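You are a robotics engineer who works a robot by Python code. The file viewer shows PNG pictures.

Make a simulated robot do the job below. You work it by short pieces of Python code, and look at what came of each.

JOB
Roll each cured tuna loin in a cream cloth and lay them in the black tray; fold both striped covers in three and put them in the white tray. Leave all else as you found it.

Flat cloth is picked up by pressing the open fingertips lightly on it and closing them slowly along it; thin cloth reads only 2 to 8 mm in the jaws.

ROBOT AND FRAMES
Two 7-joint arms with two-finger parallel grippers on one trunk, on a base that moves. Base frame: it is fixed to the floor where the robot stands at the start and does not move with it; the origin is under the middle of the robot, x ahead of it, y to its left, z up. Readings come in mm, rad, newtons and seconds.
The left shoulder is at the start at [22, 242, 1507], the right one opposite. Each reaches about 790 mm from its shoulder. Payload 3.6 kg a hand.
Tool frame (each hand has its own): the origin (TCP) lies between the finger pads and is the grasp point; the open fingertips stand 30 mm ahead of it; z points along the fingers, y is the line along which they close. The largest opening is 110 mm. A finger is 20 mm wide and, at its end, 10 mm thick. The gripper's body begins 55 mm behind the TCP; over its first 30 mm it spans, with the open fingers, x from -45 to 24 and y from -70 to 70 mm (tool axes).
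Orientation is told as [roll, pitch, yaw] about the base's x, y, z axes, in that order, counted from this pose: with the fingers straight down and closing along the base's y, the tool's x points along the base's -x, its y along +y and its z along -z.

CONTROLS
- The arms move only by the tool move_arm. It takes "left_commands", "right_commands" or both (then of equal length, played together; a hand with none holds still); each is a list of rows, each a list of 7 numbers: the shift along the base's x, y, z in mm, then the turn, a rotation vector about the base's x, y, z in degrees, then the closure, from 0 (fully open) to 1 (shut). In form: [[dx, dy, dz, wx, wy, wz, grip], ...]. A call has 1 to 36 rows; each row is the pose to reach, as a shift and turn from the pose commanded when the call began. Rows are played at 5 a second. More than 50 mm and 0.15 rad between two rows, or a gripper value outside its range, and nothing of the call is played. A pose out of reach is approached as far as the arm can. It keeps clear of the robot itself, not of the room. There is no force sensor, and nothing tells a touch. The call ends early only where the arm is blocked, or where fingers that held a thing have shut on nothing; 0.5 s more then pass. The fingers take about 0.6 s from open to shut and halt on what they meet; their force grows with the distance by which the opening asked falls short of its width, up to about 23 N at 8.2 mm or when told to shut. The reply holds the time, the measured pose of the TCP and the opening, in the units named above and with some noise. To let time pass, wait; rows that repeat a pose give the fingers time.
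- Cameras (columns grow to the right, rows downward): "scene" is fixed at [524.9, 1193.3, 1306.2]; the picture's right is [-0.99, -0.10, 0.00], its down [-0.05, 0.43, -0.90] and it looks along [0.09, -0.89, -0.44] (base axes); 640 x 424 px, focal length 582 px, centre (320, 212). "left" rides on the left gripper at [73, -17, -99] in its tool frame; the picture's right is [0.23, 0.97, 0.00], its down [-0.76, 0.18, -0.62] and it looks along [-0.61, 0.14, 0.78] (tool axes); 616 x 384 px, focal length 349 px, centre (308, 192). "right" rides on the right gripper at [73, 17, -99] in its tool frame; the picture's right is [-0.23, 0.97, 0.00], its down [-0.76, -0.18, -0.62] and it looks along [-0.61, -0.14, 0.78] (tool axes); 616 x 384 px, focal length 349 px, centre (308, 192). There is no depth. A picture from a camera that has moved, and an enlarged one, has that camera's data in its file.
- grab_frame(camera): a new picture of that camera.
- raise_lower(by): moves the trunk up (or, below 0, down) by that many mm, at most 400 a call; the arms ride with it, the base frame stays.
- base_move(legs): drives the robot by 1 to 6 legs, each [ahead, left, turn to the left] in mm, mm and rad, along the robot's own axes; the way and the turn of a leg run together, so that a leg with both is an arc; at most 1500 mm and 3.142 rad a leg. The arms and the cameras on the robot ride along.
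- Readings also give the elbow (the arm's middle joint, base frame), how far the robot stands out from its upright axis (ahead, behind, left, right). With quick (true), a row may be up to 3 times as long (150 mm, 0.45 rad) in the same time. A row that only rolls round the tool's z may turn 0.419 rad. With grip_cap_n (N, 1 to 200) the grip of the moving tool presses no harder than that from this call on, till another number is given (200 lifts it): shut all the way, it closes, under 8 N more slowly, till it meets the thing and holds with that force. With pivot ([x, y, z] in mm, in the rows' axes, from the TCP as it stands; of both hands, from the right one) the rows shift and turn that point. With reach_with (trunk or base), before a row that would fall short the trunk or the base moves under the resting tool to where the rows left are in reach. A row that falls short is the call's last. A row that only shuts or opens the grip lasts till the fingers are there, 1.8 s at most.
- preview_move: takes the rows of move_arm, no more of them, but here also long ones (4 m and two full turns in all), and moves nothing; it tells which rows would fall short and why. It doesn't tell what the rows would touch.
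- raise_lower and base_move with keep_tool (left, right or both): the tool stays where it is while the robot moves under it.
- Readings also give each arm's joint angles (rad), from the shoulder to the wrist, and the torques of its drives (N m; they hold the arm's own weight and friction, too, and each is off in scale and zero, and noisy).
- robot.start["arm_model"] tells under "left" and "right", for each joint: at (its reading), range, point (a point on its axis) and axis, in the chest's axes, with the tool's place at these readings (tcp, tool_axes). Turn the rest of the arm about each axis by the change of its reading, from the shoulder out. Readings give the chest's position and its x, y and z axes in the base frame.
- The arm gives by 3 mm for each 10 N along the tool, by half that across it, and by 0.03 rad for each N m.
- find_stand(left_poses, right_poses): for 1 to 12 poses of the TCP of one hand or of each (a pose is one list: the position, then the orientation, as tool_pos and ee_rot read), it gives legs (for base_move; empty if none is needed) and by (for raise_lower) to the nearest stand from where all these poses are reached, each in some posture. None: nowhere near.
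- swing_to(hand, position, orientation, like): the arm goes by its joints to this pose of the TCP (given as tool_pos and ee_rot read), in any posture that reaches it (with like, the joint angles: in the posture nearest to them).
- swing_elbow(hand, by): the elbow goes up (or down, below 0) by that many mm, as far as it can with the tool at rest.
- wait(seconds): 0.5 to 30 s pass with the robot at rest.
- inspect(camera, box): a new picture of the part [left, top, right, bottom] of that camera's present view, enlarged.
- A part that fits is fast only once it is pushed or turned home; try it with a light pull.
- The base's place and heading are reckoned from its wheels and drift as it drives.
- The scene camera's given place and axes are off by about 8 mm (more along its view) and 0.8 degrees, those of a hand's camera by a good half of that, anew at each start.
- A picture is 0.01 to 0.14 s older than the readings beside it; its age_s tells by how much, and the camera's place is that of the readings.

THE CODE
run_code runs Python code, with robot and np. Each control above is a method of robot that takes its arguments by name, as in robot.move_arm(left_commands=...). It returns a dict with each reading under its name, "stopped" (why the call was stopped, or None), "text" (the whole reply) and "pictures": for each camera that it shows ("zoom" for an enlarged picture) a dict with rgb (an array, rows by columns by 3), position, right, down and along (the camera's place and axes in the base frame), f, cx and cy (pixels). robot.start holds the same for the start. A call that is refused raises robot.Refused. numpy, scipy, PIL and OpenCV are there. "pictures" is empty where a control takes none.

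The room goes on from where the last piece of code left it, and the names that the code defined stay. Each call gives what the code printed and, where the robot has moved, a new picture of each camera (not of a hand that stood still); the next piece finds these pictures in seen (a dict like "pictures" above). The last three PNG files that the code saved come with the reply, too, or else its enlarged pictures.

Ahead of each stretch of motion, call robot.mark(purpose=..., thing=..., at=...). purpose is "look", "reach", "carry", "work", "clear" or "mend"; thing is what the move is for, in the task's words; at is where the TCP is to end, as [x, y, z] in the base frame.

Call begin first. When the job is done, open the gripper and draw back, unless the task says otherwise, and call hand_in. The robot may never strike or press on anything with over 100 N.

Request:
begin()

```text
The code runs in /workdir/runs/start0.
t: 0.0
left_tool_pos: [361.8, 506.0, 1128.0]
left_ee_rot: [-0.003, 0.007, 0.374]
left_gripper_width: 110.1
left_joint angles: [0.166, 1.058, -0.255, 1.543, 1.639, -1.812, 1.04]
left_joint torques: [8.71, 11.88, 6.43, 3.19, 0.01, 0.0, 0.02]
left_elbow: [74.9, 510.0, 1354.0]
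right_tool_pos: [373.6, -237.0, 1113.7]
right_ee_rot: [0.007, 0.0, 0.003]
right_gripper_width: 110.1
right_joint angles: [0.22, 0.325, -0.291, 1.859, 2.525, 2.546, 2.508]
right_joint torques: [10.41, 2.35, 2.69, 5.44, 0.05, -0.05, 0.07]
right_elbow: [113.0, -332.9, 1222.2]
trunk travel left (down, up): [-620.0, 143.0]
robot x, y, heading: [-0.1, -2.9, -0.004]
stands out: [430.0, 310.0, 590.0, 400.0]
chest position: [2.2, 0.3, 1507.0]
chest axes: [[1.0, 0.0, -0.0053], [0.0, 1.0, -0.0001], [0.0053, 0.0001, 1.0]]
at 0 s; pictures: scene, right, left
```

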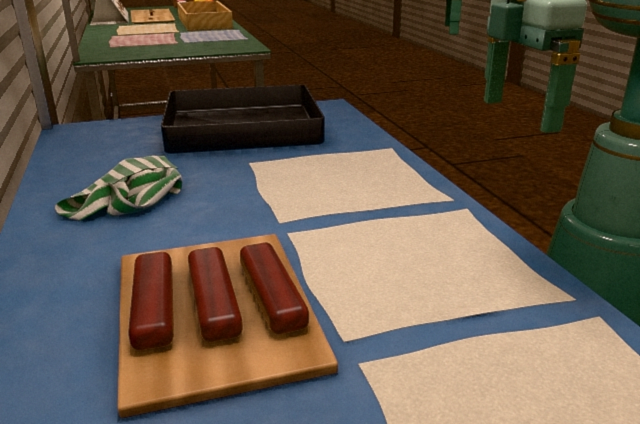

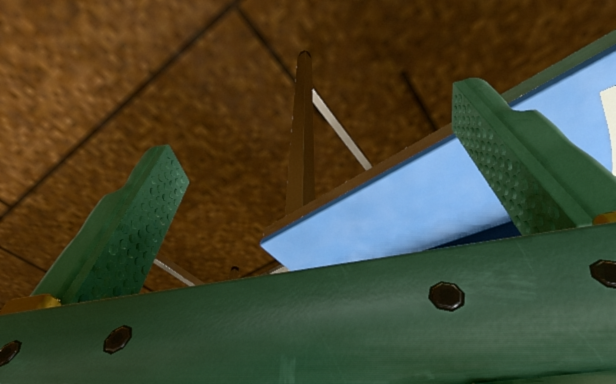

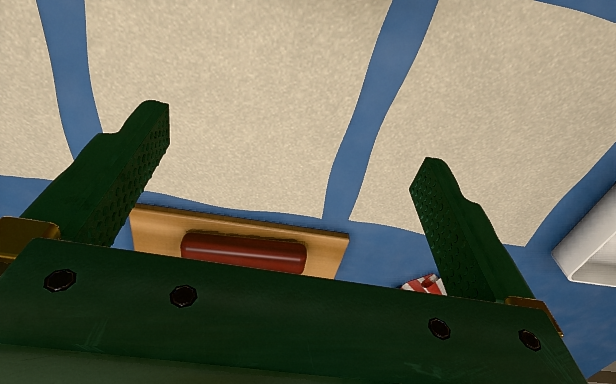

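```python
import json, numpy as np
from PIL import Image
s=robot.start
for k,v in s.items():
    if k=='pictures':
        for c,p in v.items():
            print(c,{kk:(vv if kk!='rgb' else vv.shape) for kk,vv in p.items()})
    else: print(k,v)
print([m for m in dir(robot) if not m.startswith('_')])
for c in ['scene','left','right']:
    im=Image.fromarray(s['pictures'][c]['rgb']); im.resize((im.width*2,im.height*2),Image.LANCZOS).save(f'{c}0.png')
```

```text
stopped None
text t: 0.0
left_tool_pos: [361.8, 506.0, 1128.0]
left_ee_rot: [-0.003, 0.007, 0.374]
left_gripper_width: 110.1
left_joint angles: [0.166, 1.058, -0.255, 1.543, 1.639, -1.812, 1.04]
left_joint torques: [8.71, 11.88, 6.43, 3.19, 0.01, 0.0, 0.02]
left_elbow: [74.9, 510.0, 1354.0]
right_tool_pos: [373.6, -237.0, 1113.7]
right_ee_rot: [0.007, 0.0, 0.003]
right_gripper_width: 110.1
right_joint angles: [0.22, 0.325, -0.291, 1.859, 2.525, 2.546, 2.508]
right_joint torques: [10.41, 2.35, 2.69, 5.44, 0.05, -0.05, 0.07]
right_elbow: [113.0, -332.9, 1222.2]
trunk travel left (down, up): [-620.0, 143.0]
robot x, y, heading: [-0.1, -2.9, -0.004]
stands out: [430.0, 310.0, 590.0, 400.0]
chest position: [2.2, 0.3, 1507.0]
chest axes: [[1.0, 0.0, -0.0053], [0.0, 1.0, -0.0001], [0.0053, 0.0001, 1.0]]
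t 0.0
left_tool_pos [361.8, 506.0, 1128.0]
left_ee_rot [-0.003, 0.007, 0.374]
left_gripper_width 110.1
left_joint angles [0.166, 1.058, -0.255, 1.543, 1.639, -1.812, 1.04]
left_joint torques [8.71, 11.88, 6.43, 3.19, 0.01, 0.0, 0.02]
left_elbow [74.9, 510.0, 1354.0]
right_tool_pos [373.6, -237.0, 1113.7]
right_ee_rot [0.007, 0.0, 0.003]
right_gripper_width 110.1
right_joint angles [0.22, 0.325, -0.291, 1.859, 2.525, 2.546, 2.508]
right_joint torques [10.41, 2.35, 2.69, 5.44, 0.05, -0.05, 0.07]
right_elbow [113.0, -332.9, 1222.2]
trunk travel left (down, up) [-620.0, 143.0]
robot x, y, heading [-0.1, -2.9, -0.004]
stands out [430.0, 310.0, 590.0, 400.0]
chest position [2.2, 0.3, 1507.0]
chest axes [[1.0, 0.0, -0.0053], [0.0, 1.0, -0.0001], [0.0053, 0.0001, 1.0]]
scene {'position': array([ 524.9, 1193.3, 1306.2]), 'right': array([-0.9945, -0.1043,  0.    ]), 'down': array([-0.0455,  0.4339, -0.8998]), 'along': array([ 0.0938, -0.8949, -0.4363]), 'f': 582.5, 'cx': 320.0, 'cy': 212.0, 'age_s': 0.041, 'rgb': (424, 640, 3)}
right {'position': array([ 300.2, -221. , 1212.5]), 'right': array([0.2243, 0.9745, 0.0069]), 'down': array([ 0.7625, -0.1799,  0.6215]), 'along': array([ 0.6069, -0.1342, -0.7834]), 'f': 349.2, 'cx': 308.0, 'cy': 192.0, 'age_s': 0.037, 'rgb': (384, 616, 3)}
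left {'position': array([ 301.5,  463.9, 1227.6]), 'right': array([-0.5665,  0.8241, -0.0016]), 'down': array([0.6477, 0.4465, 0.6174]), 'along': array([ 0.5095,  0.3487, -0.7866]), 'f': 349.2, 'cx': 308.0, 'cy': 192.0, 'age_s': 0.026, 'rgb': (384, 616, 3)}
arm_model {'left': {'at': [0.16598, 1.05732, -0.25429, 1.54217, 1.63921, -1.81235, 1.04074], 'range': [[-1.15192, 2.96706], [-0.40143, 2.56563], [-2.56563, 2.56563], [0.03491, 2.51327], [-2.86234, 2.86234], [-2.86234, 2.86234], [-3.00197, 3.00197]], 'point': [[19.6, 173.5, 0.3], [19.6, 241.5, 0.3], [27.2, 323.1, -45.0], [73.8, 509.7, -152.4], [166.9, 526.1, -172.9], [361.3, 506.8, -186.6], [361.3, 506.5, -241.6]], 'axis': [[0.0, -1.0, -0.0001], [0.9862, 0.0, 0.1656], [-0.0813, -0.8711, 0.4843], [-0.1085, -0.4752, -0.8731], [-0.9927, 0.0985, 0.0697], [-0.5358, -0.6779, 0.5034], [-0.0006, 0.0052, 1.0]], 'slides': [False, False, False, False, False, False, False], 'tcp': [361.4, 505.8, -376.6], 'tool_axes': [[-0.9309, -0.3652, 0.0014], [-0.3652, 0.9309, -0.005], [0.0006, -0.0052, -1.0]]}, 'right': {'at': [0.21956, 0.32411, -0.29112, 1.85843, 2.52602, 2.54574, 2.50856], 'range': [[-1.15192, 2.96706], [-0.40143, 2.56563], [-2.56563, 2.56563], [0.03491, 2.51327], [-2.86234, 2.86234], [-2.86234, 2.86234], [-3.00197, 3.00197]], 'point': [[19.6, -173.9, 0.2], [19.6, -241.9, 0.2], [38.9, -271.7, -86.4], [111.9, -333.3, -284.9], [204.6, -307.6, -275.0], [372.4, -238.8, -201.1], [372.7, -238.4, -256.1]], 'axis': [[0.0, -1.0, -0.0001], [-0.9759, 0.0, -0.2181], [0.2068, -0.3183, -0.9252], [0.2136, -0.9081, 0.3602], [0.8569, 0.3512, 0.3774], [0.5122, 0.7037, -0.4924], [0.0051, 0.0073, -1.0]], 'slides': [False, False, False, False, False, False, False], 'tcp': [373.4, -237.4, -391.1], 'tool_axes': [[-1.0, -0.0038, -0.0051], [-0.0039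, 1.0, 0.0073], [0.0051, 0.0073, -1.0]]}}
['Refused', 'start']
at 0 s; pictures: scene0.png, left0.png, right0.png
```

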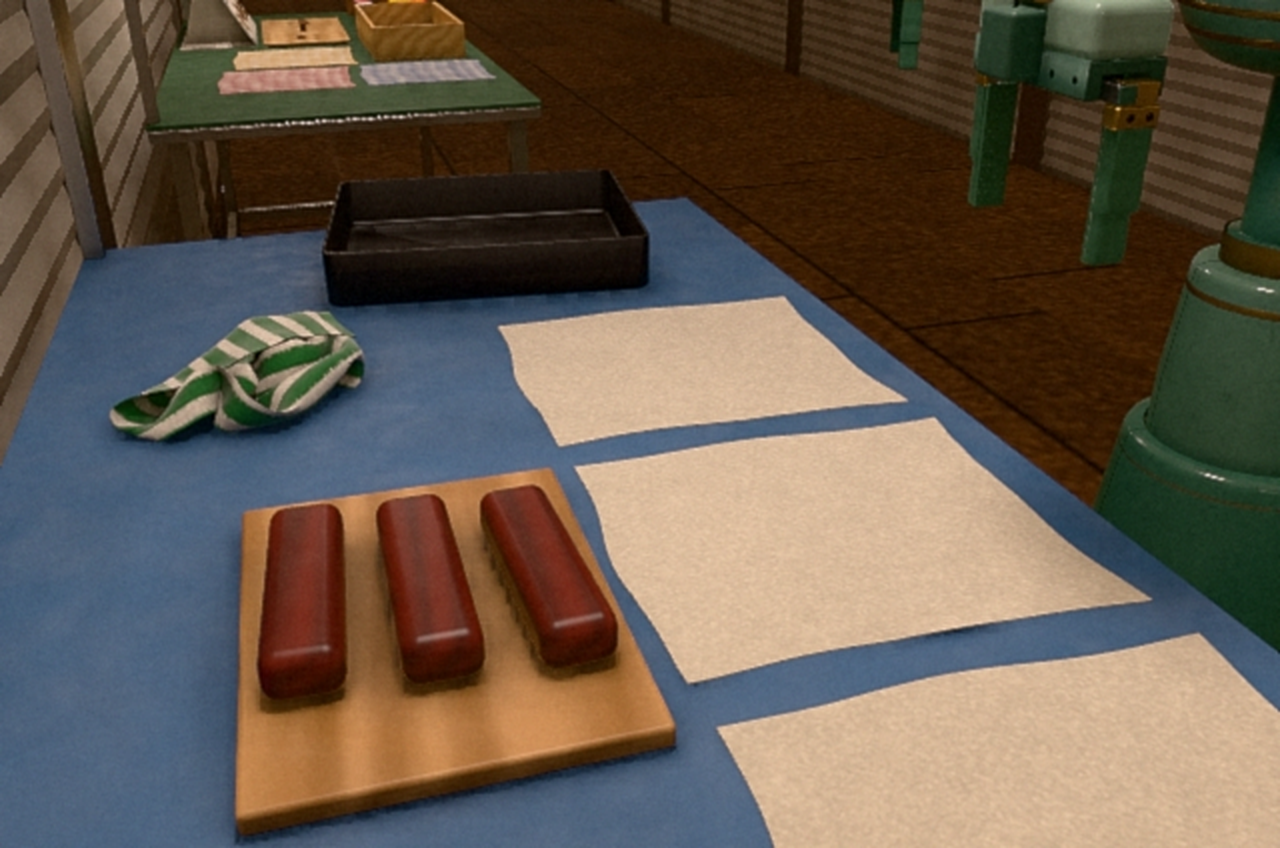

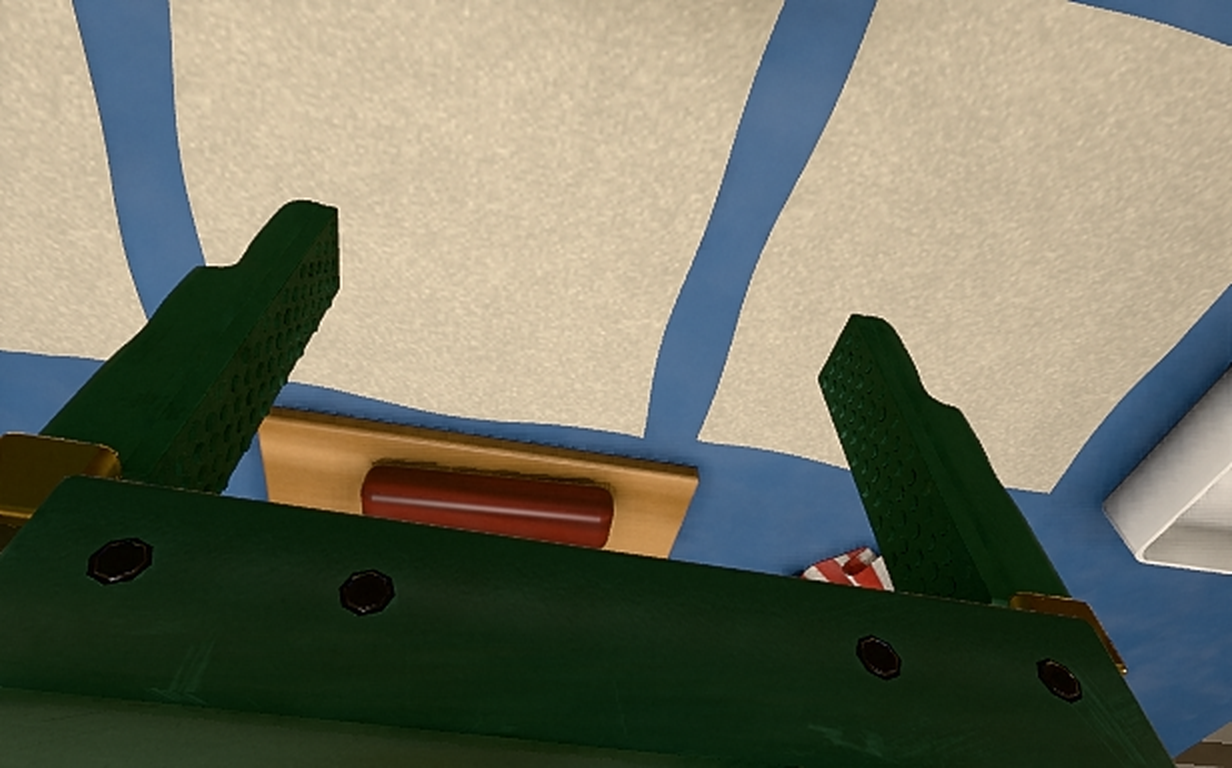

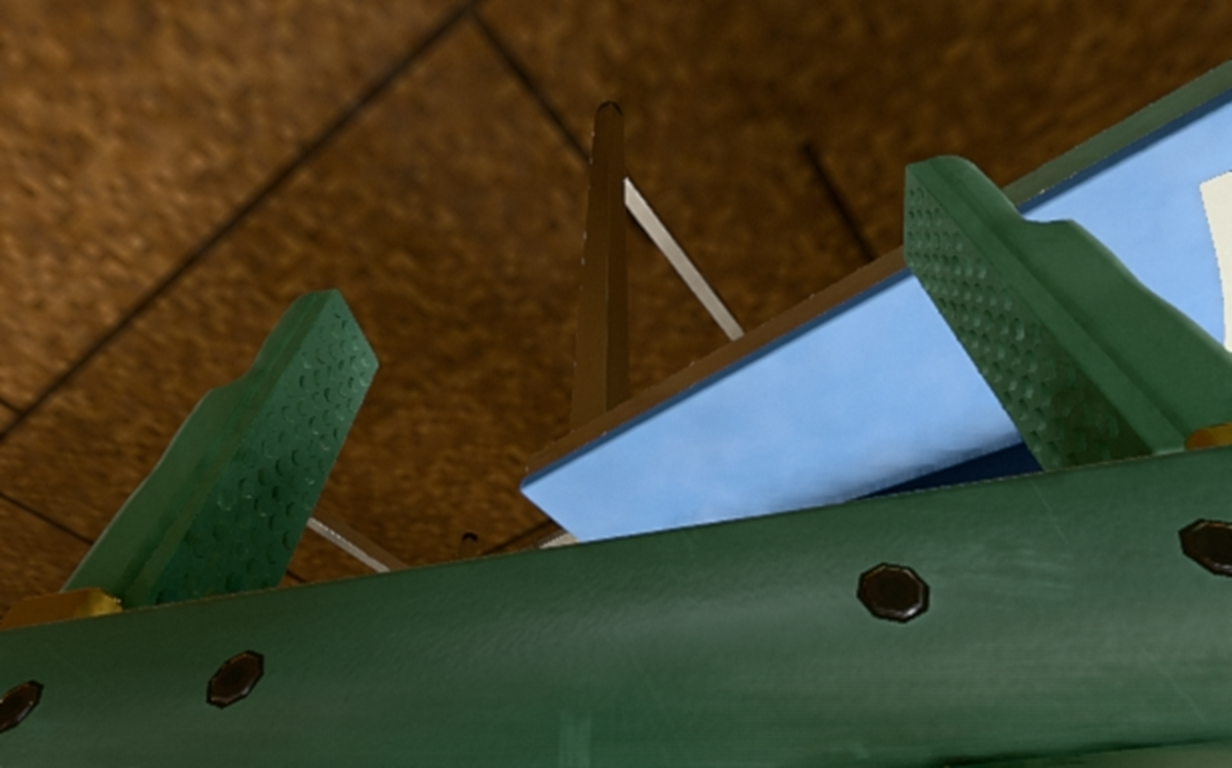

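```python
import cv2
from scipy.spatial.transform import Rotation as Rot
np.set_printoptions(precision=1,suppress=True,linewidth=160)
def ray(p,u,v):
    d=np.array(p['along'])+np.array(p['right'])*(u-p['cx'])/p['f']+np.array(p['down'])*(v-p['cy'])/p['f']
    return np.array(p['position'],float),d/np.linalg.norm(d)
def onz(p,u,v,z):
    o,d=ray(p,u,v); return o+d*(z-o[2])/d[2]
def proj(p,X):
    r=np.array(X,float)-p['position']; z=r@p['along']
    return np.array([p['cx']+p['f']*(r@p['right'])/z,p['cy']+p['f']*(r@p['down'])/z])
def tri(*obs):
    A=np.zeros((3,3));b=np.zeros(3);R=[]
    for p,u,v in obs:
        o,d=ray(p,u,v);M=np.eye(3)-np.outer(d,d);A+=M;b+=M@o;R.append((o,M))
    X=np.linalg.solve(A,b);return X,[round(float(np.linalg.norm(M@(X-o))),1) for o,M in R]
P0=s['pictures'];S0=P0['scene'];L0=P0['left'];R0=P0['right']
for n,a,b in [('c2 far hi',(690,683),(645,437)),('c3 far lo',(718,727),(698,440)),('board hi',(676,728),(698,476)),('board lo',(551,467),(260,415))]:
    print(n,tri((S0,a[0]/2,a[1]/2),(L0,b[0]/2,b[1]/2)))
print('table corner',tri((S0,688/2,198/2),(R0,522/2,486/2)))
print('c1 near lo',tri((S0,786/2,297/2),(R0,1200/2,186/2)))
z=robot.inspect(camera='scene',box=[40,130,200,236]); print(z.keys()); print({k:(v if k!='rgb' else v.shape) for k,v in z['pictures']['zoom'].items()})
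```

```text
c2 far hi (array([551.9, 658.5, 882.1]), [0.4, 0.4])
c3 far lo (array([534.9, 691. , 879.6]), [0.2, 0.2])
board hi (array([556., 706., 889.]), [0.8, 0.8])
board lo (array([667.9, 440.2, 896.8]), [4.0, 4.0])
table corner (array([ 620.8, -356.6,  892.1]), [2.0, 2.0])
c1 near lo (array([493.7,  24.4, 892.6]), [0.5, 0.5])
dict_keys(['stopped', 'text', '4.00 times; it has an f, cx and cy of its own', 'pictures'])
{'position': array([ 524.9, 1193.3, 1306.2]), 'right': array([-1. , -0.1,  0. ]), 'down': array([-0. ,  0.4, -0.9]), 'along': array([ 0.1, -0.9, -0.4]), 'f': 2329.9, 'cx': 1120.0, 'cy': 328.0, 'age_s': 0.041, 'rgb': (424, 640, 3)}
at 0 s; pictures: 002_zoom.png
```

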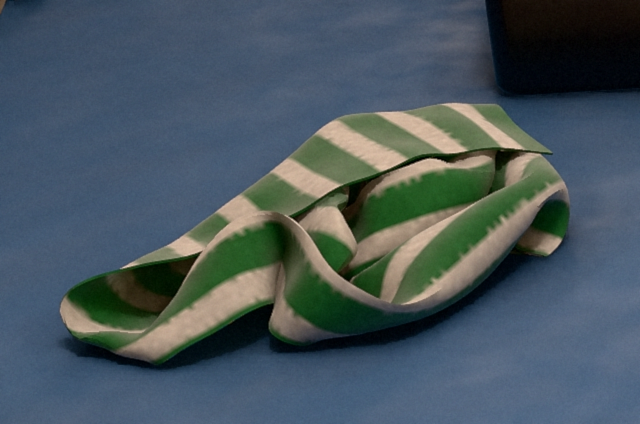

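```python
def topview(p,z,x0,x1,y0,y1,sc=1.0):
    # image: up=+x, left=+y
    H=int((x1-x0)*sc);W=int((y1-y0)*sc)
    xs=x1-(np.arange(H)+.5)/sc; ys=y1-(np.arange(W)+.5)/sc
    X,Y=np.meshgrid(xs,ys,indexing='ij')
    r=np.stack([X,Y,np.full_like(X,z)],-1)-p['position']
    zz=r@p['along']; u=p['cx']+p['f']*(r@p['right'])/zz; v=p['cy']+p['f']*(r@p['down'])/zz
    u[zz<=1]=-10
    return cv2.remap(np.ascontiguousarray(p['rgb']),(u-.5).astype('f4'),(v-.5).astype('f4'),cv2.INTER_LINEAR)
def grid(im,x0,x1,y0,y1,sc=1.0,st=100):
    im=im.copy()
    for x in range(int(np.ceil(x0/st))*st,int(x1),st):
        r=int((x1-x)*sc);cv2.line(im,(0,r),(im.shape[1],r),(255,255,0),1);cv2.putText(im,str(x),(2,r-2),0,.45,(255,255,255),1)
    for y in range(int(np.ceil(y0/st))*st,int(y1),st):
        c=int((y1-y)*sc);cv2.line(im,(c,0),(c,im.shape[0]),(255,255,0),1);cv2.putText(im,str(y),(c+2,12),0,.45,(255,255,255),1)
    return im
B=(0,1300,-500,1500)
a=topview(S0,882,*B,sc=.7);b=topview(L0,882,*B,sc=.7);c=topview(R0,882,*B,sc=.7)
Image.fromarray(grid(a,*B,sc=.7)).save('a.png');Image.fromarray(grid(b,*B,sc=.7)).save('b.png');Image.fromarray(grid(c,*B,sc=.7)).save('c.png')
```

```text
at 0 s; pictures: a.png, b.png, c.png
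```

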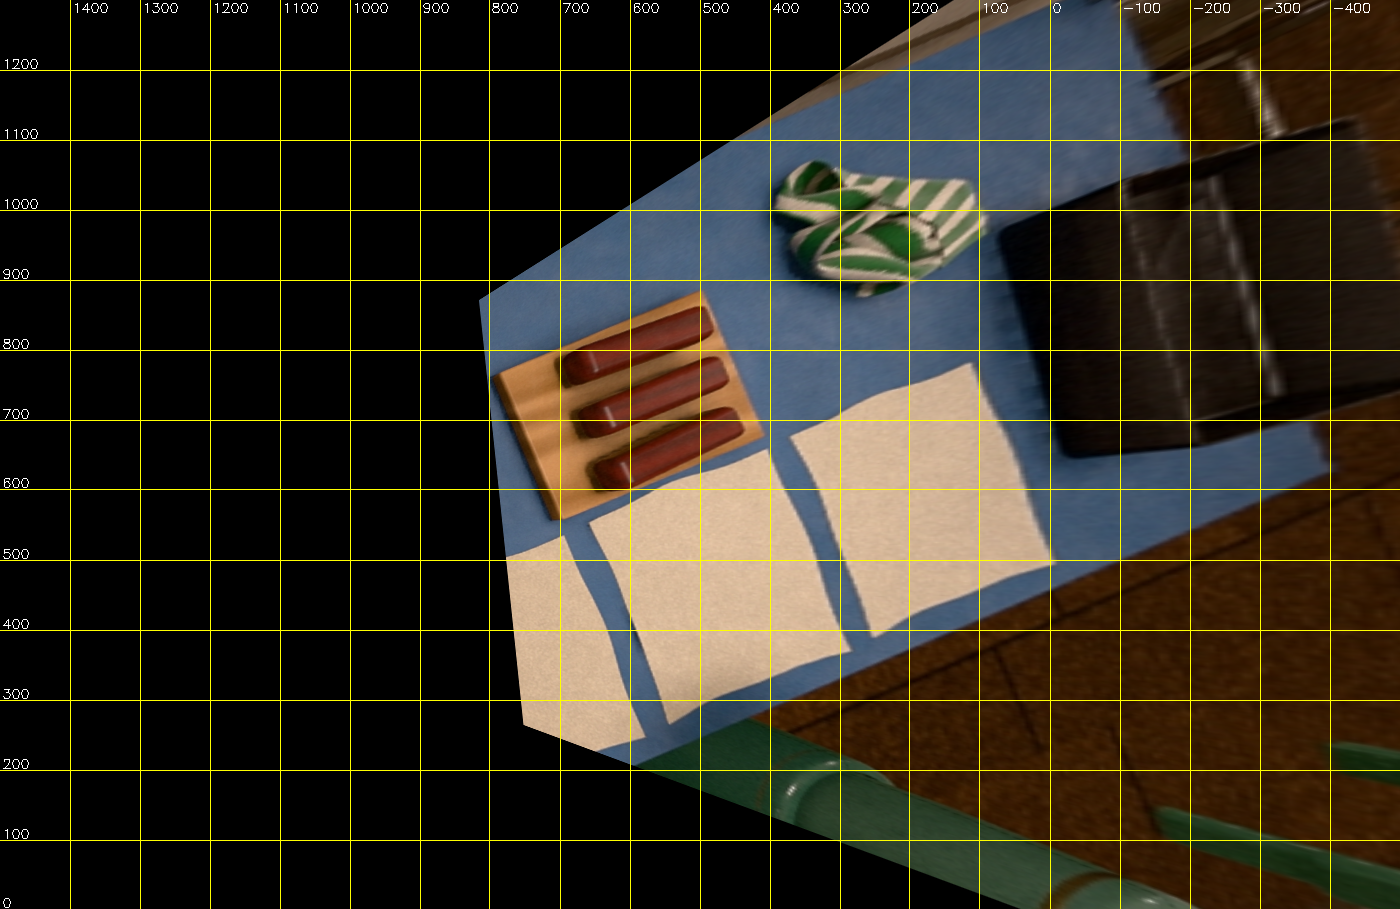

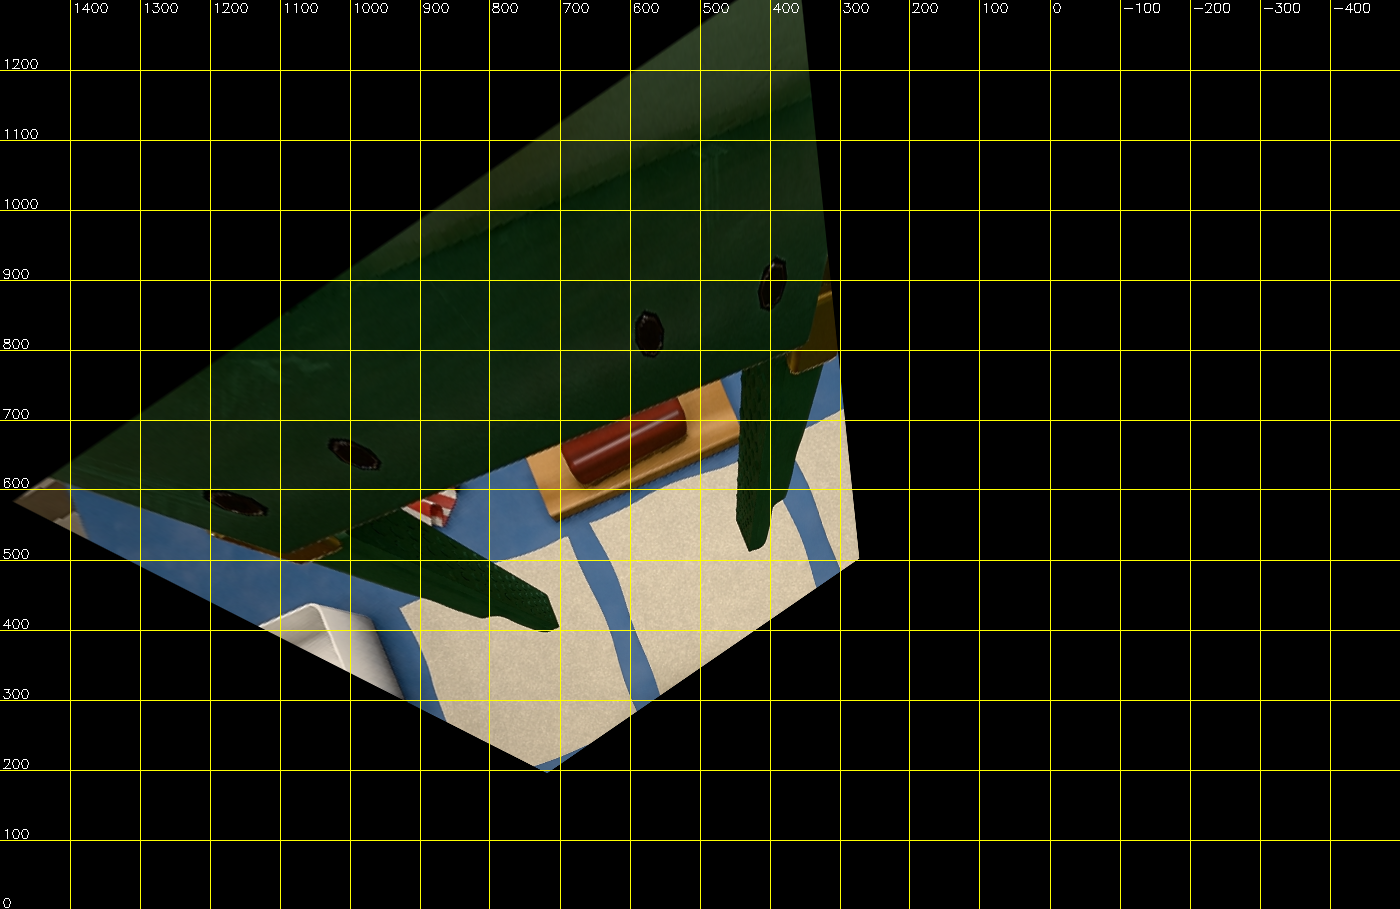

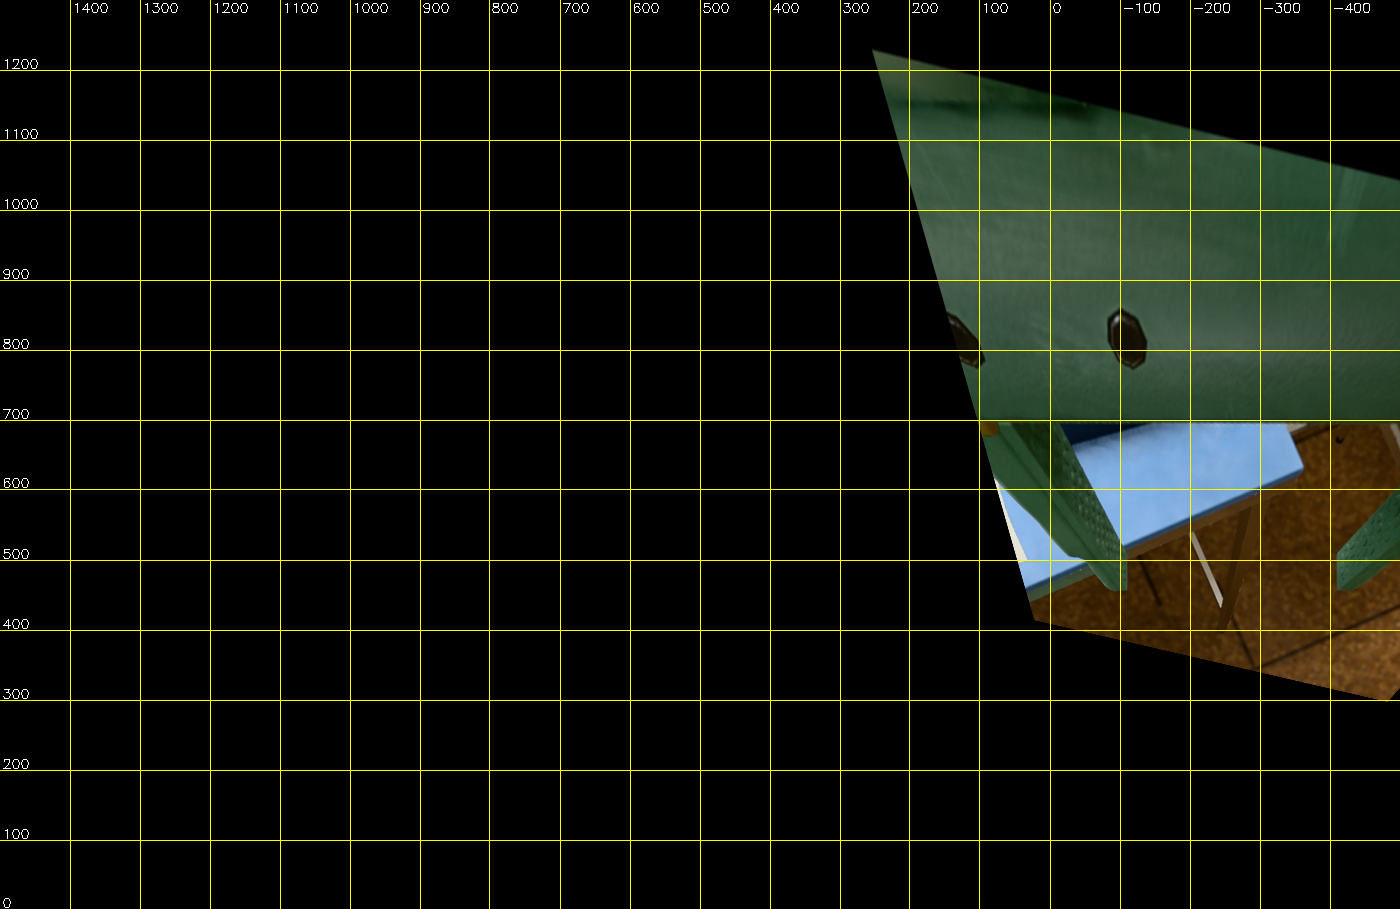

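```python
np.set_printoptions(precision=3,suppress=True,linewidth=160)
def zoom(cam,box):
    return robot.inspect(camera=cam,box=[int(b) for b in box])['pictures']['zoom']
def hires(cam,k=3,box=None):
    W,H=(640,424) if cam=='scene' else (616,384)
    base=robot.grab_frame(camera=cam)['pictures'][cam]
    out=np.zeros((H*k,W*k,3),np.uint8)
    if box is None: box=(0,0,W,H)
    w=W//k+2;h=int(round(w*H/W))
    xs=list(range(box[0],box[2],w-3)); ys=list(range(box[1],box[3],h-3))
    for x in xs:
        for y in ys:
            x0=max(0,min(x,W-w));y0=max(0,min(y,H-h))
            p=zoom(cam,[x0,y0,x0+w,y0+h])
            sc=base['f']*k/p['f']
            M=np.array([[sc,0,base['cx']*k-sc*p['cx']+.5*sc-.5],[0,sc,base['cy']*k-sc*p['cy']+.5*sc-.5]])
            t=cv2.warpAffine(p['rgb'],M,(W*k,H*k),flags=cv2.INTER_LINEAR)
            m=cv2.warpAffine(np.full(p['rgb'].shape[:2],255,np.uint8),M,(W*k,H*k))>250
            out[m]=t[m]
    q=dict(base);q['rgb']=out;q['f']=base['f']*k;q['cx']=base['cx']*k;q['cy']=base['cy']*k
    return q
import time;t0=time.time()
SH=hires('scene',3);print(time.time()-t0)
Image.fromarray(SH['rgb']).save('a.png')
LH=hires('left',3);Image.fromarray(LH['rgb']).save('b.png')
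```

```text
5.3767619132995605
at 0 s; pictures: a.png, b.png
```

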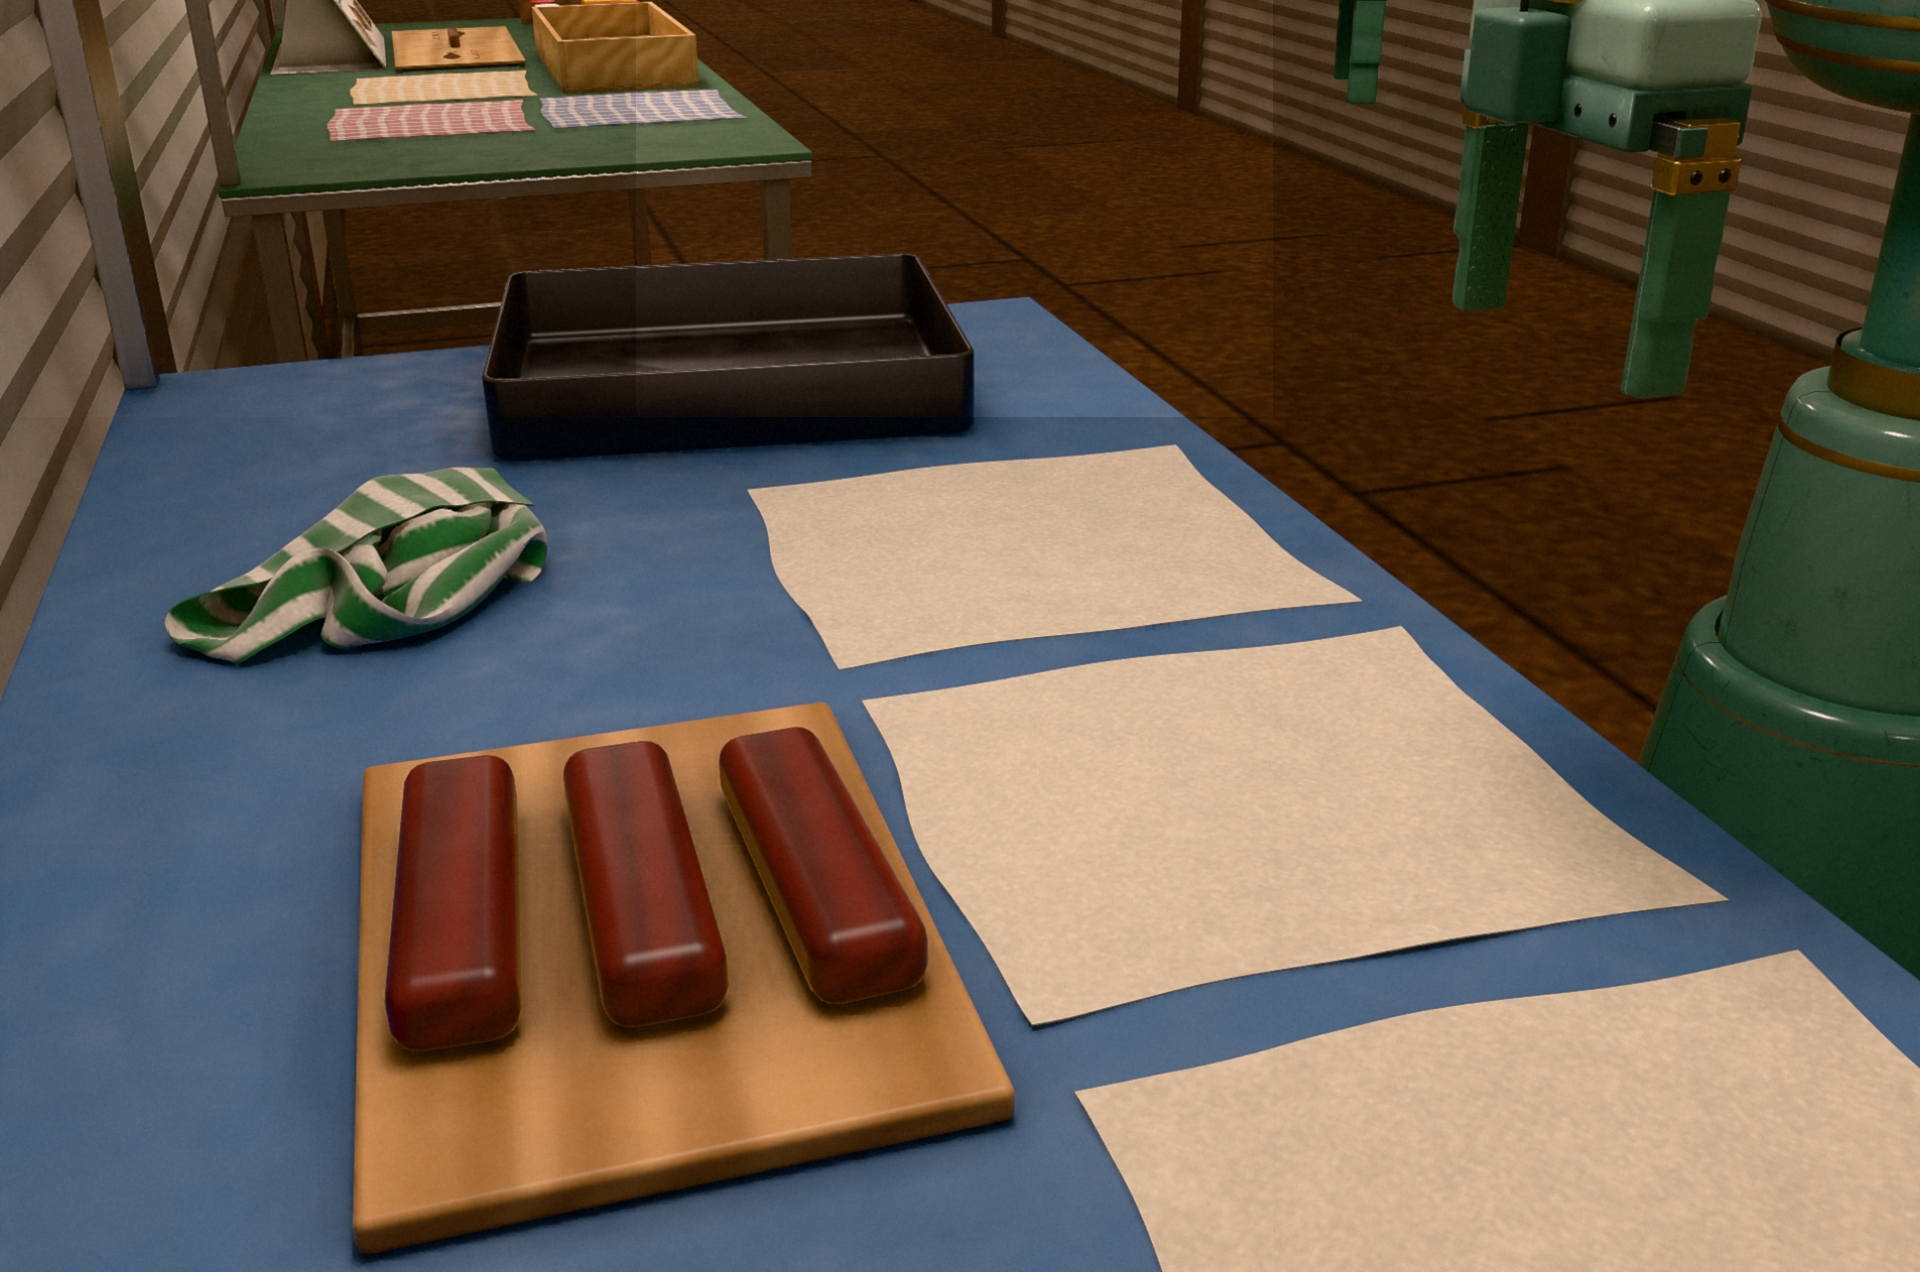

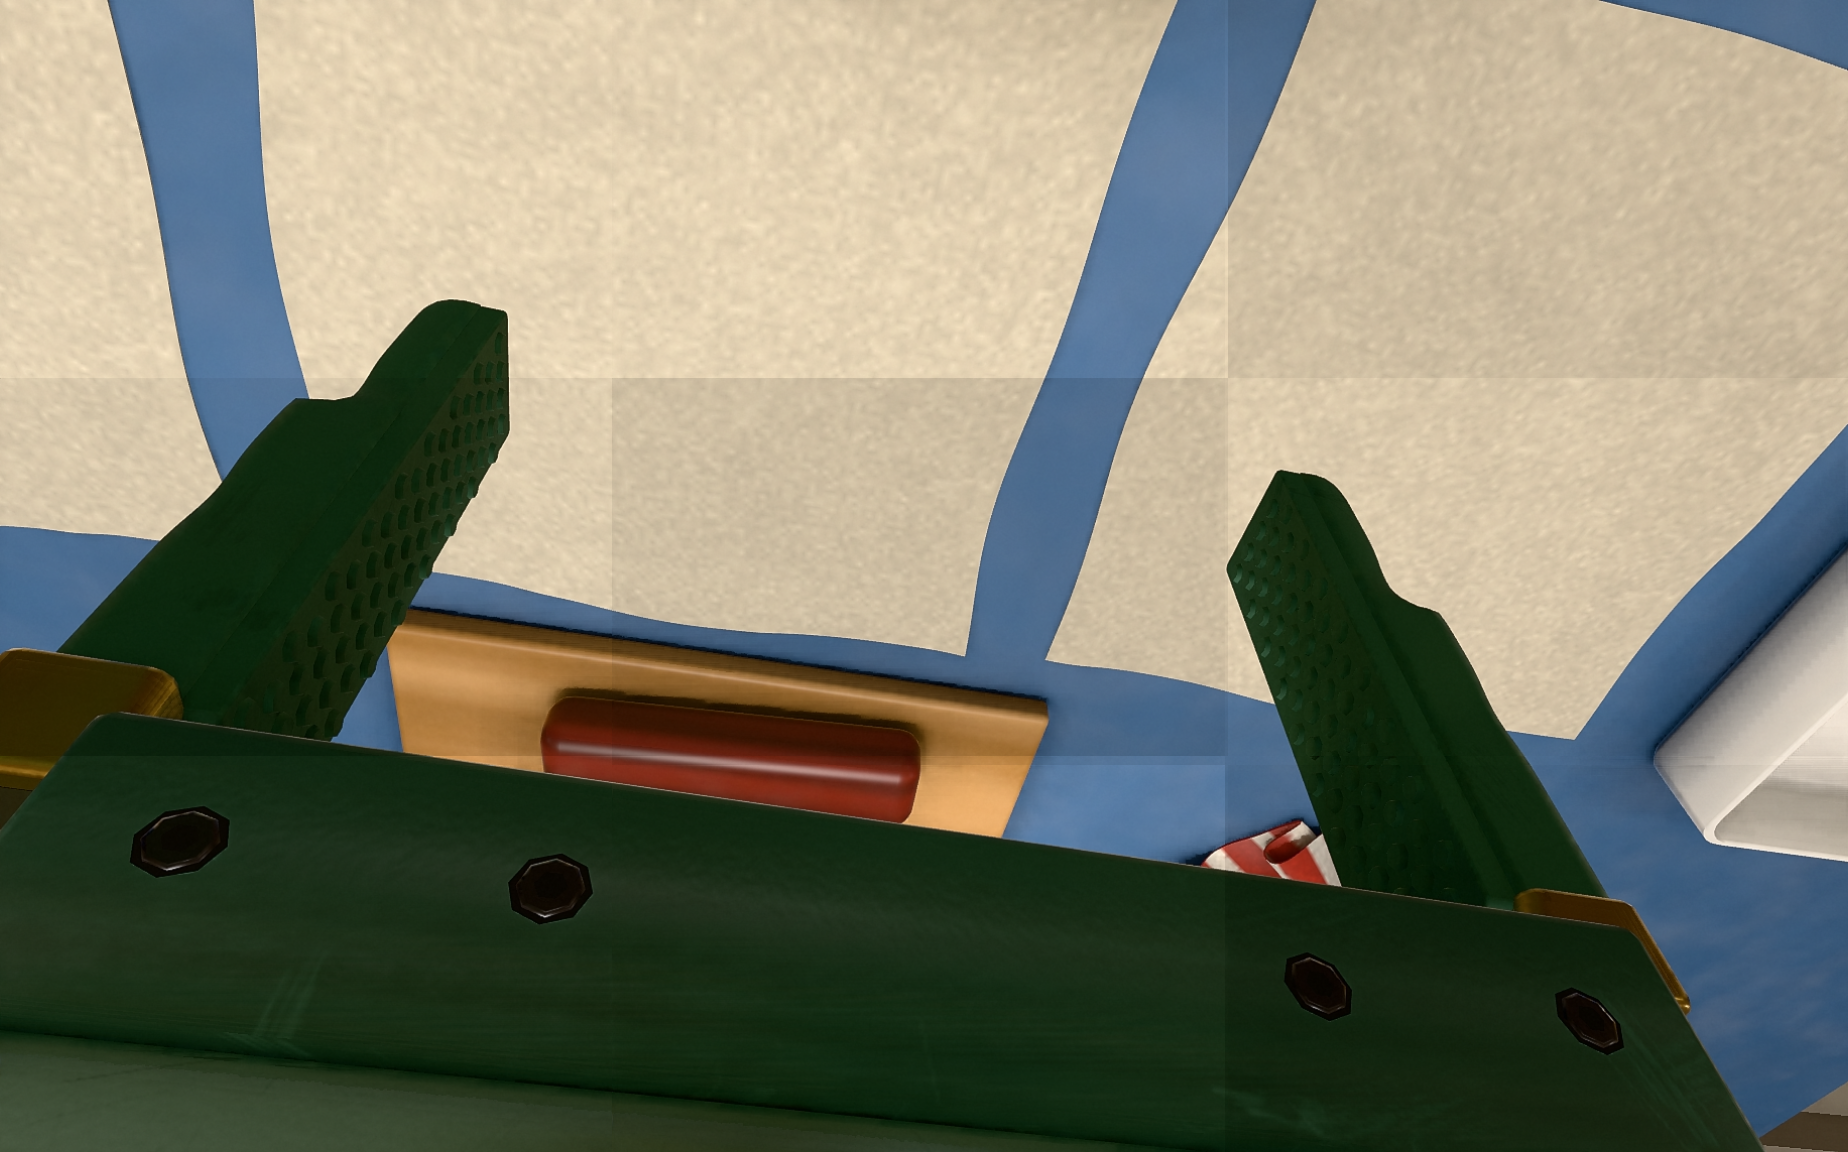

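```python
R0T=np.diag([-1.,1,-1])
def Rof(rpy): return Rot.from_euler('xyz',rpy).as_matrix()@R0T
def rpyof(R): return Rot.from_matrix(R@R0T.T).as_euler('xyz')
RH=hires('right',3)
for h,cam in [('left',LH),('right',RH)]:
    p=np.array(s[h+'_tool_pos']);R=Rof(s[h+'_ee_rot'])
    print(h,'cam in tool',R.T@(cam['position']-p))
    for x in(-10,10):
        for y in (-65,-55,55,65):
            X=p+R@[x,y,30]
            print((x,y),proj(cam,X).round(),proj(SH,X).round())
Image.fromarray(RH['rgb']).resize((1232,768)).save('a.png')
Image.fromarray(SH['rgb'][0:420,1300:1920]).resize((1240,840)).save('b.png')
th=0.41
for U in (600,700,750,800,850,900):
    for zt in (912,):
        r=robot.find_stand(left_poses=[[U,242,zt,0,0,0]],right_poses=[[U,-242,zt,0,0,0]])
        print(U,r['text'])
```

```text
left cam in tool [ 72.208 -17.457 -99.045]
(-10, -65) [452. 385.] [1446.  331.]
(-10, -55) [527. 400.] [1458.  338.]
(-10, 55) [1262.  544.] [1612.  420.]
(-10, 65) [1322.  555.] [1628.  429.]
(10, -65) [445. 247.] [1488.  328.]
(10, -55) [527. 264.] [1500.  334.]
(10, 55) [1322.  434.] [1659.  415.]
(10, 65) [1386.  447.] [1676.  424.]
right cam in tool [ 73.352  16.911 -98.684]
(-10, -65) [533. 563.] [1324.   93.]
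(-10, -55) [592. 551.] [1325.   95.]
(-10, 55) [1326.  408.] [1338.  117.]
(-10, 65) [1401.  393.] [1339.  119.]
(10, -65) [469. 456.] [1349.   94.]
(10, -55) [534. 442.] [1350.   95.]
(10, 55) [1327.  273.] [1365.  117.]
(10, 65) [1409.  256.] [1366.  120.]
600 legs: [[75.0, 0.0, 0.0]]
by: -300.0
700 legs: [[225.0, 0.0, 0.0]]
by: -200.0
750 legs: [[225.0, 0.0, 0.0]]
by: -300.0
800 legs: [[225.0, 0.0, 0.0]]
by: -400.0
850 legs: [[375.0, 0.0, 0.0]]
by: -200.0
900 legs: [[375.0, 0.0, 0.0]]
by: -300.0
at 0 s; pictures: scene, a.png, b.png
```

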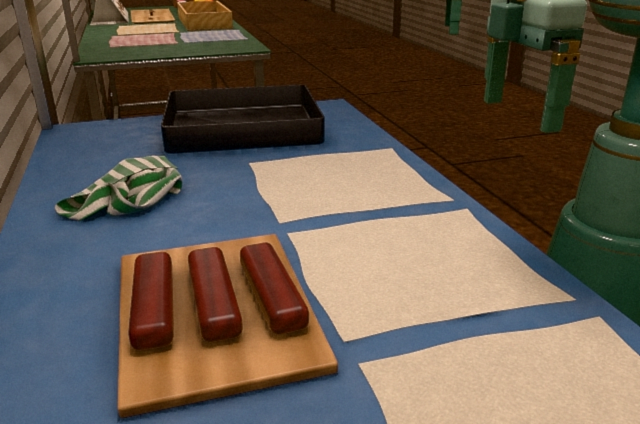

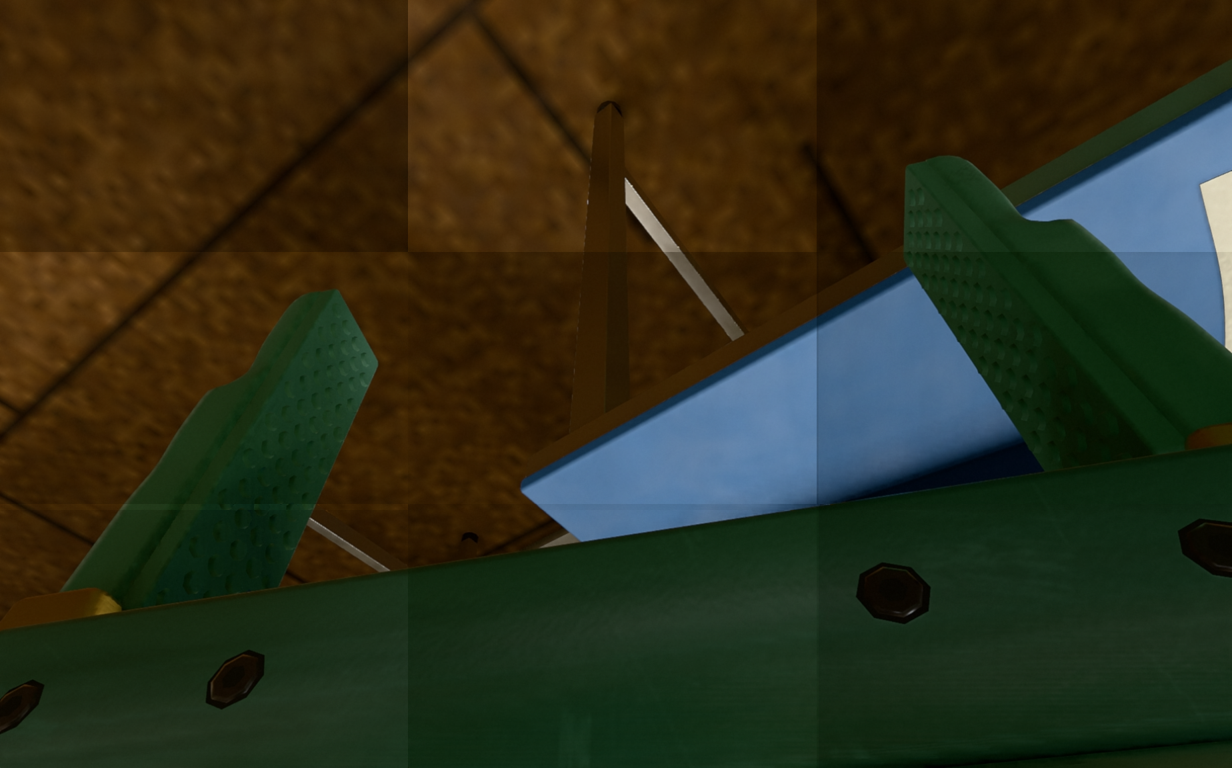

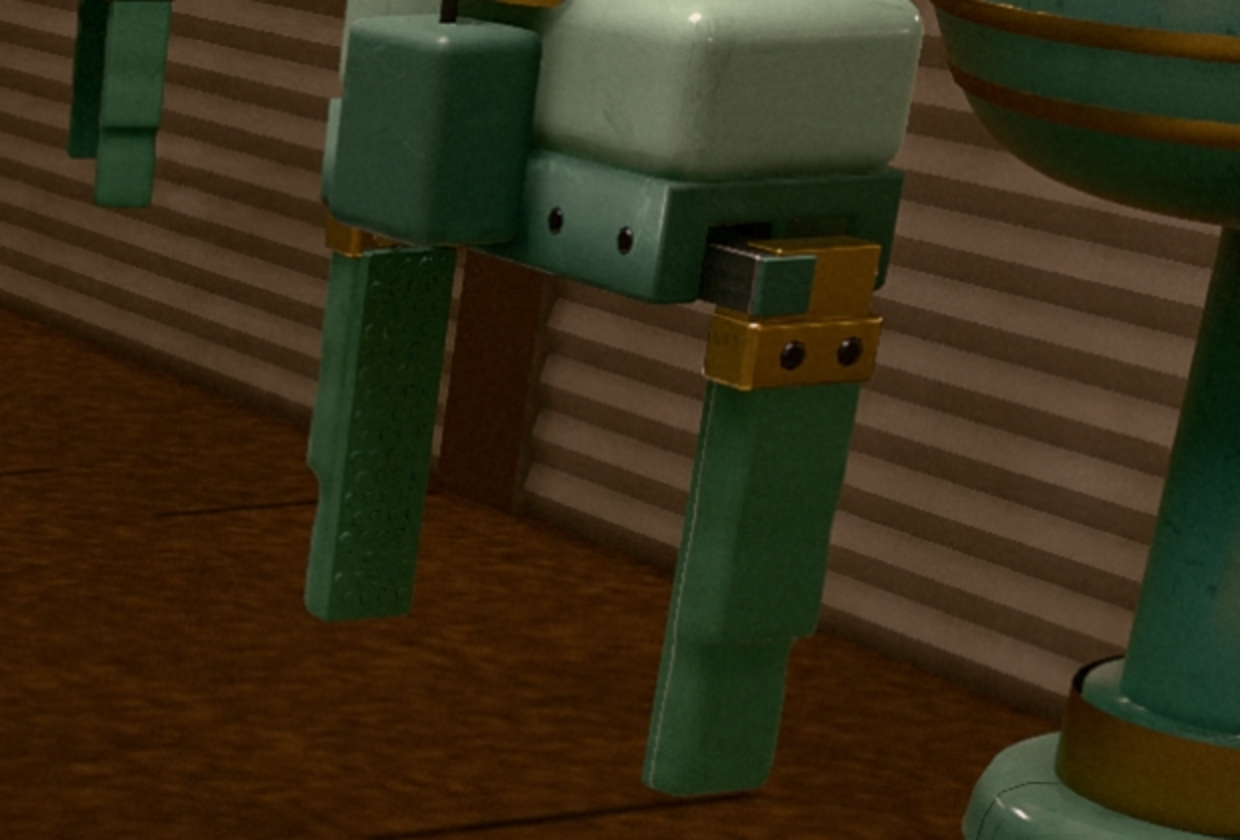

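```python
for dx in (150,200,230,260,300,350,450):
    r=robot.preview_move(right_commands=[[dx,0,-200,0,0,0,0]])
    print(373+dx,r['text'])
# robot body silhouette
for u,v in [(1645,760),(1690,620),(1722,620),(1785,400),(1832,370),(1865,330),(1895,120),(1770,0)]:
    o,d=ray(SH,u,v); t=-(o[:2]@d[:2])/(d[:2]@d[:2]); X=o+t*d; print((u,v),X.round(),np.hypot(*X[:2]).round())
```

```text
523 right hand would fall short: row 1 (row 1: the arm is stretched; short by 42.0 mm and 0.0 rad; the last pose is in reach with the trunk moved by -150.0 mm; with reach_with the robot looks for a place from which the rows are in reach)
573 right hand would fall short: row 1 (row 1: the arm is stretched; short by 82.0 mm and 0.0 rad; the last pose is in reach with the trunk moved by -250.0 mm; with reach_with the robot looks for a place from which the rows are in reach)
603 right hand would fall short: row 1 (row 1: the arm is stretched; short by 106.0 mm and 0.0 rad; the last pose is in reach with the trunk moved by -300.0 mm; with reach_with the robot looks for a place from which the rows are in reach)
633 right hand would fall short: row 1 (row 1: the arm is stretched; short by 131.0 mm and 0.0 rad; the last pose is in reach with the trunk moved by -350.0 mm; with reach_with the robot looks for a place from which the rows are in reach)
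673 right hand would fall short: row 1 (row 1: the arm is stretched; short by 164.0 mm and 0.0 rad; the last pose is in reach with the trunk moved by -450.0 mm; with reach_with the robot looks for a place from which the rows are in reach)
723 right hand would fall short: row 1 (row 1: the arm is stretched; short by 206.0 mm and 0.0 rad; the last pose is in reach with the trunk moved by -450.0 mm; with reach_with the robot looks for a place from which the rows are in reach)
823 right hand would fall short: row 1 (row 1: the arm is stretched; short by 296.0 mm and 0.0 rad; no clear posture reaches the last pose from here; it does with the base 300.0 mm ahead and 0.0 to the left and the trunk moved by -150.0; with reach_with the robot looks for a place from which the rows are in reach)
(1645, 760) [117. -39. 625.] 124.0
(1690, 620) [106. -36. 748.] 112.0
(1722, 620) [ 85. -31. 751.] 90.0
(1785, 400) [ 75. -28. 923.] 80.0
(1832, 370) [ 51. -20. 948.] 55.0
(1865, 330) [ 38. -15. 978.] 41.0
(1895, 120) [  48.  -19. 1115.] 51.0
(1770, 0) [ 132.  -42. 1184.] 138.0
at 0 s; pictures: scene
```

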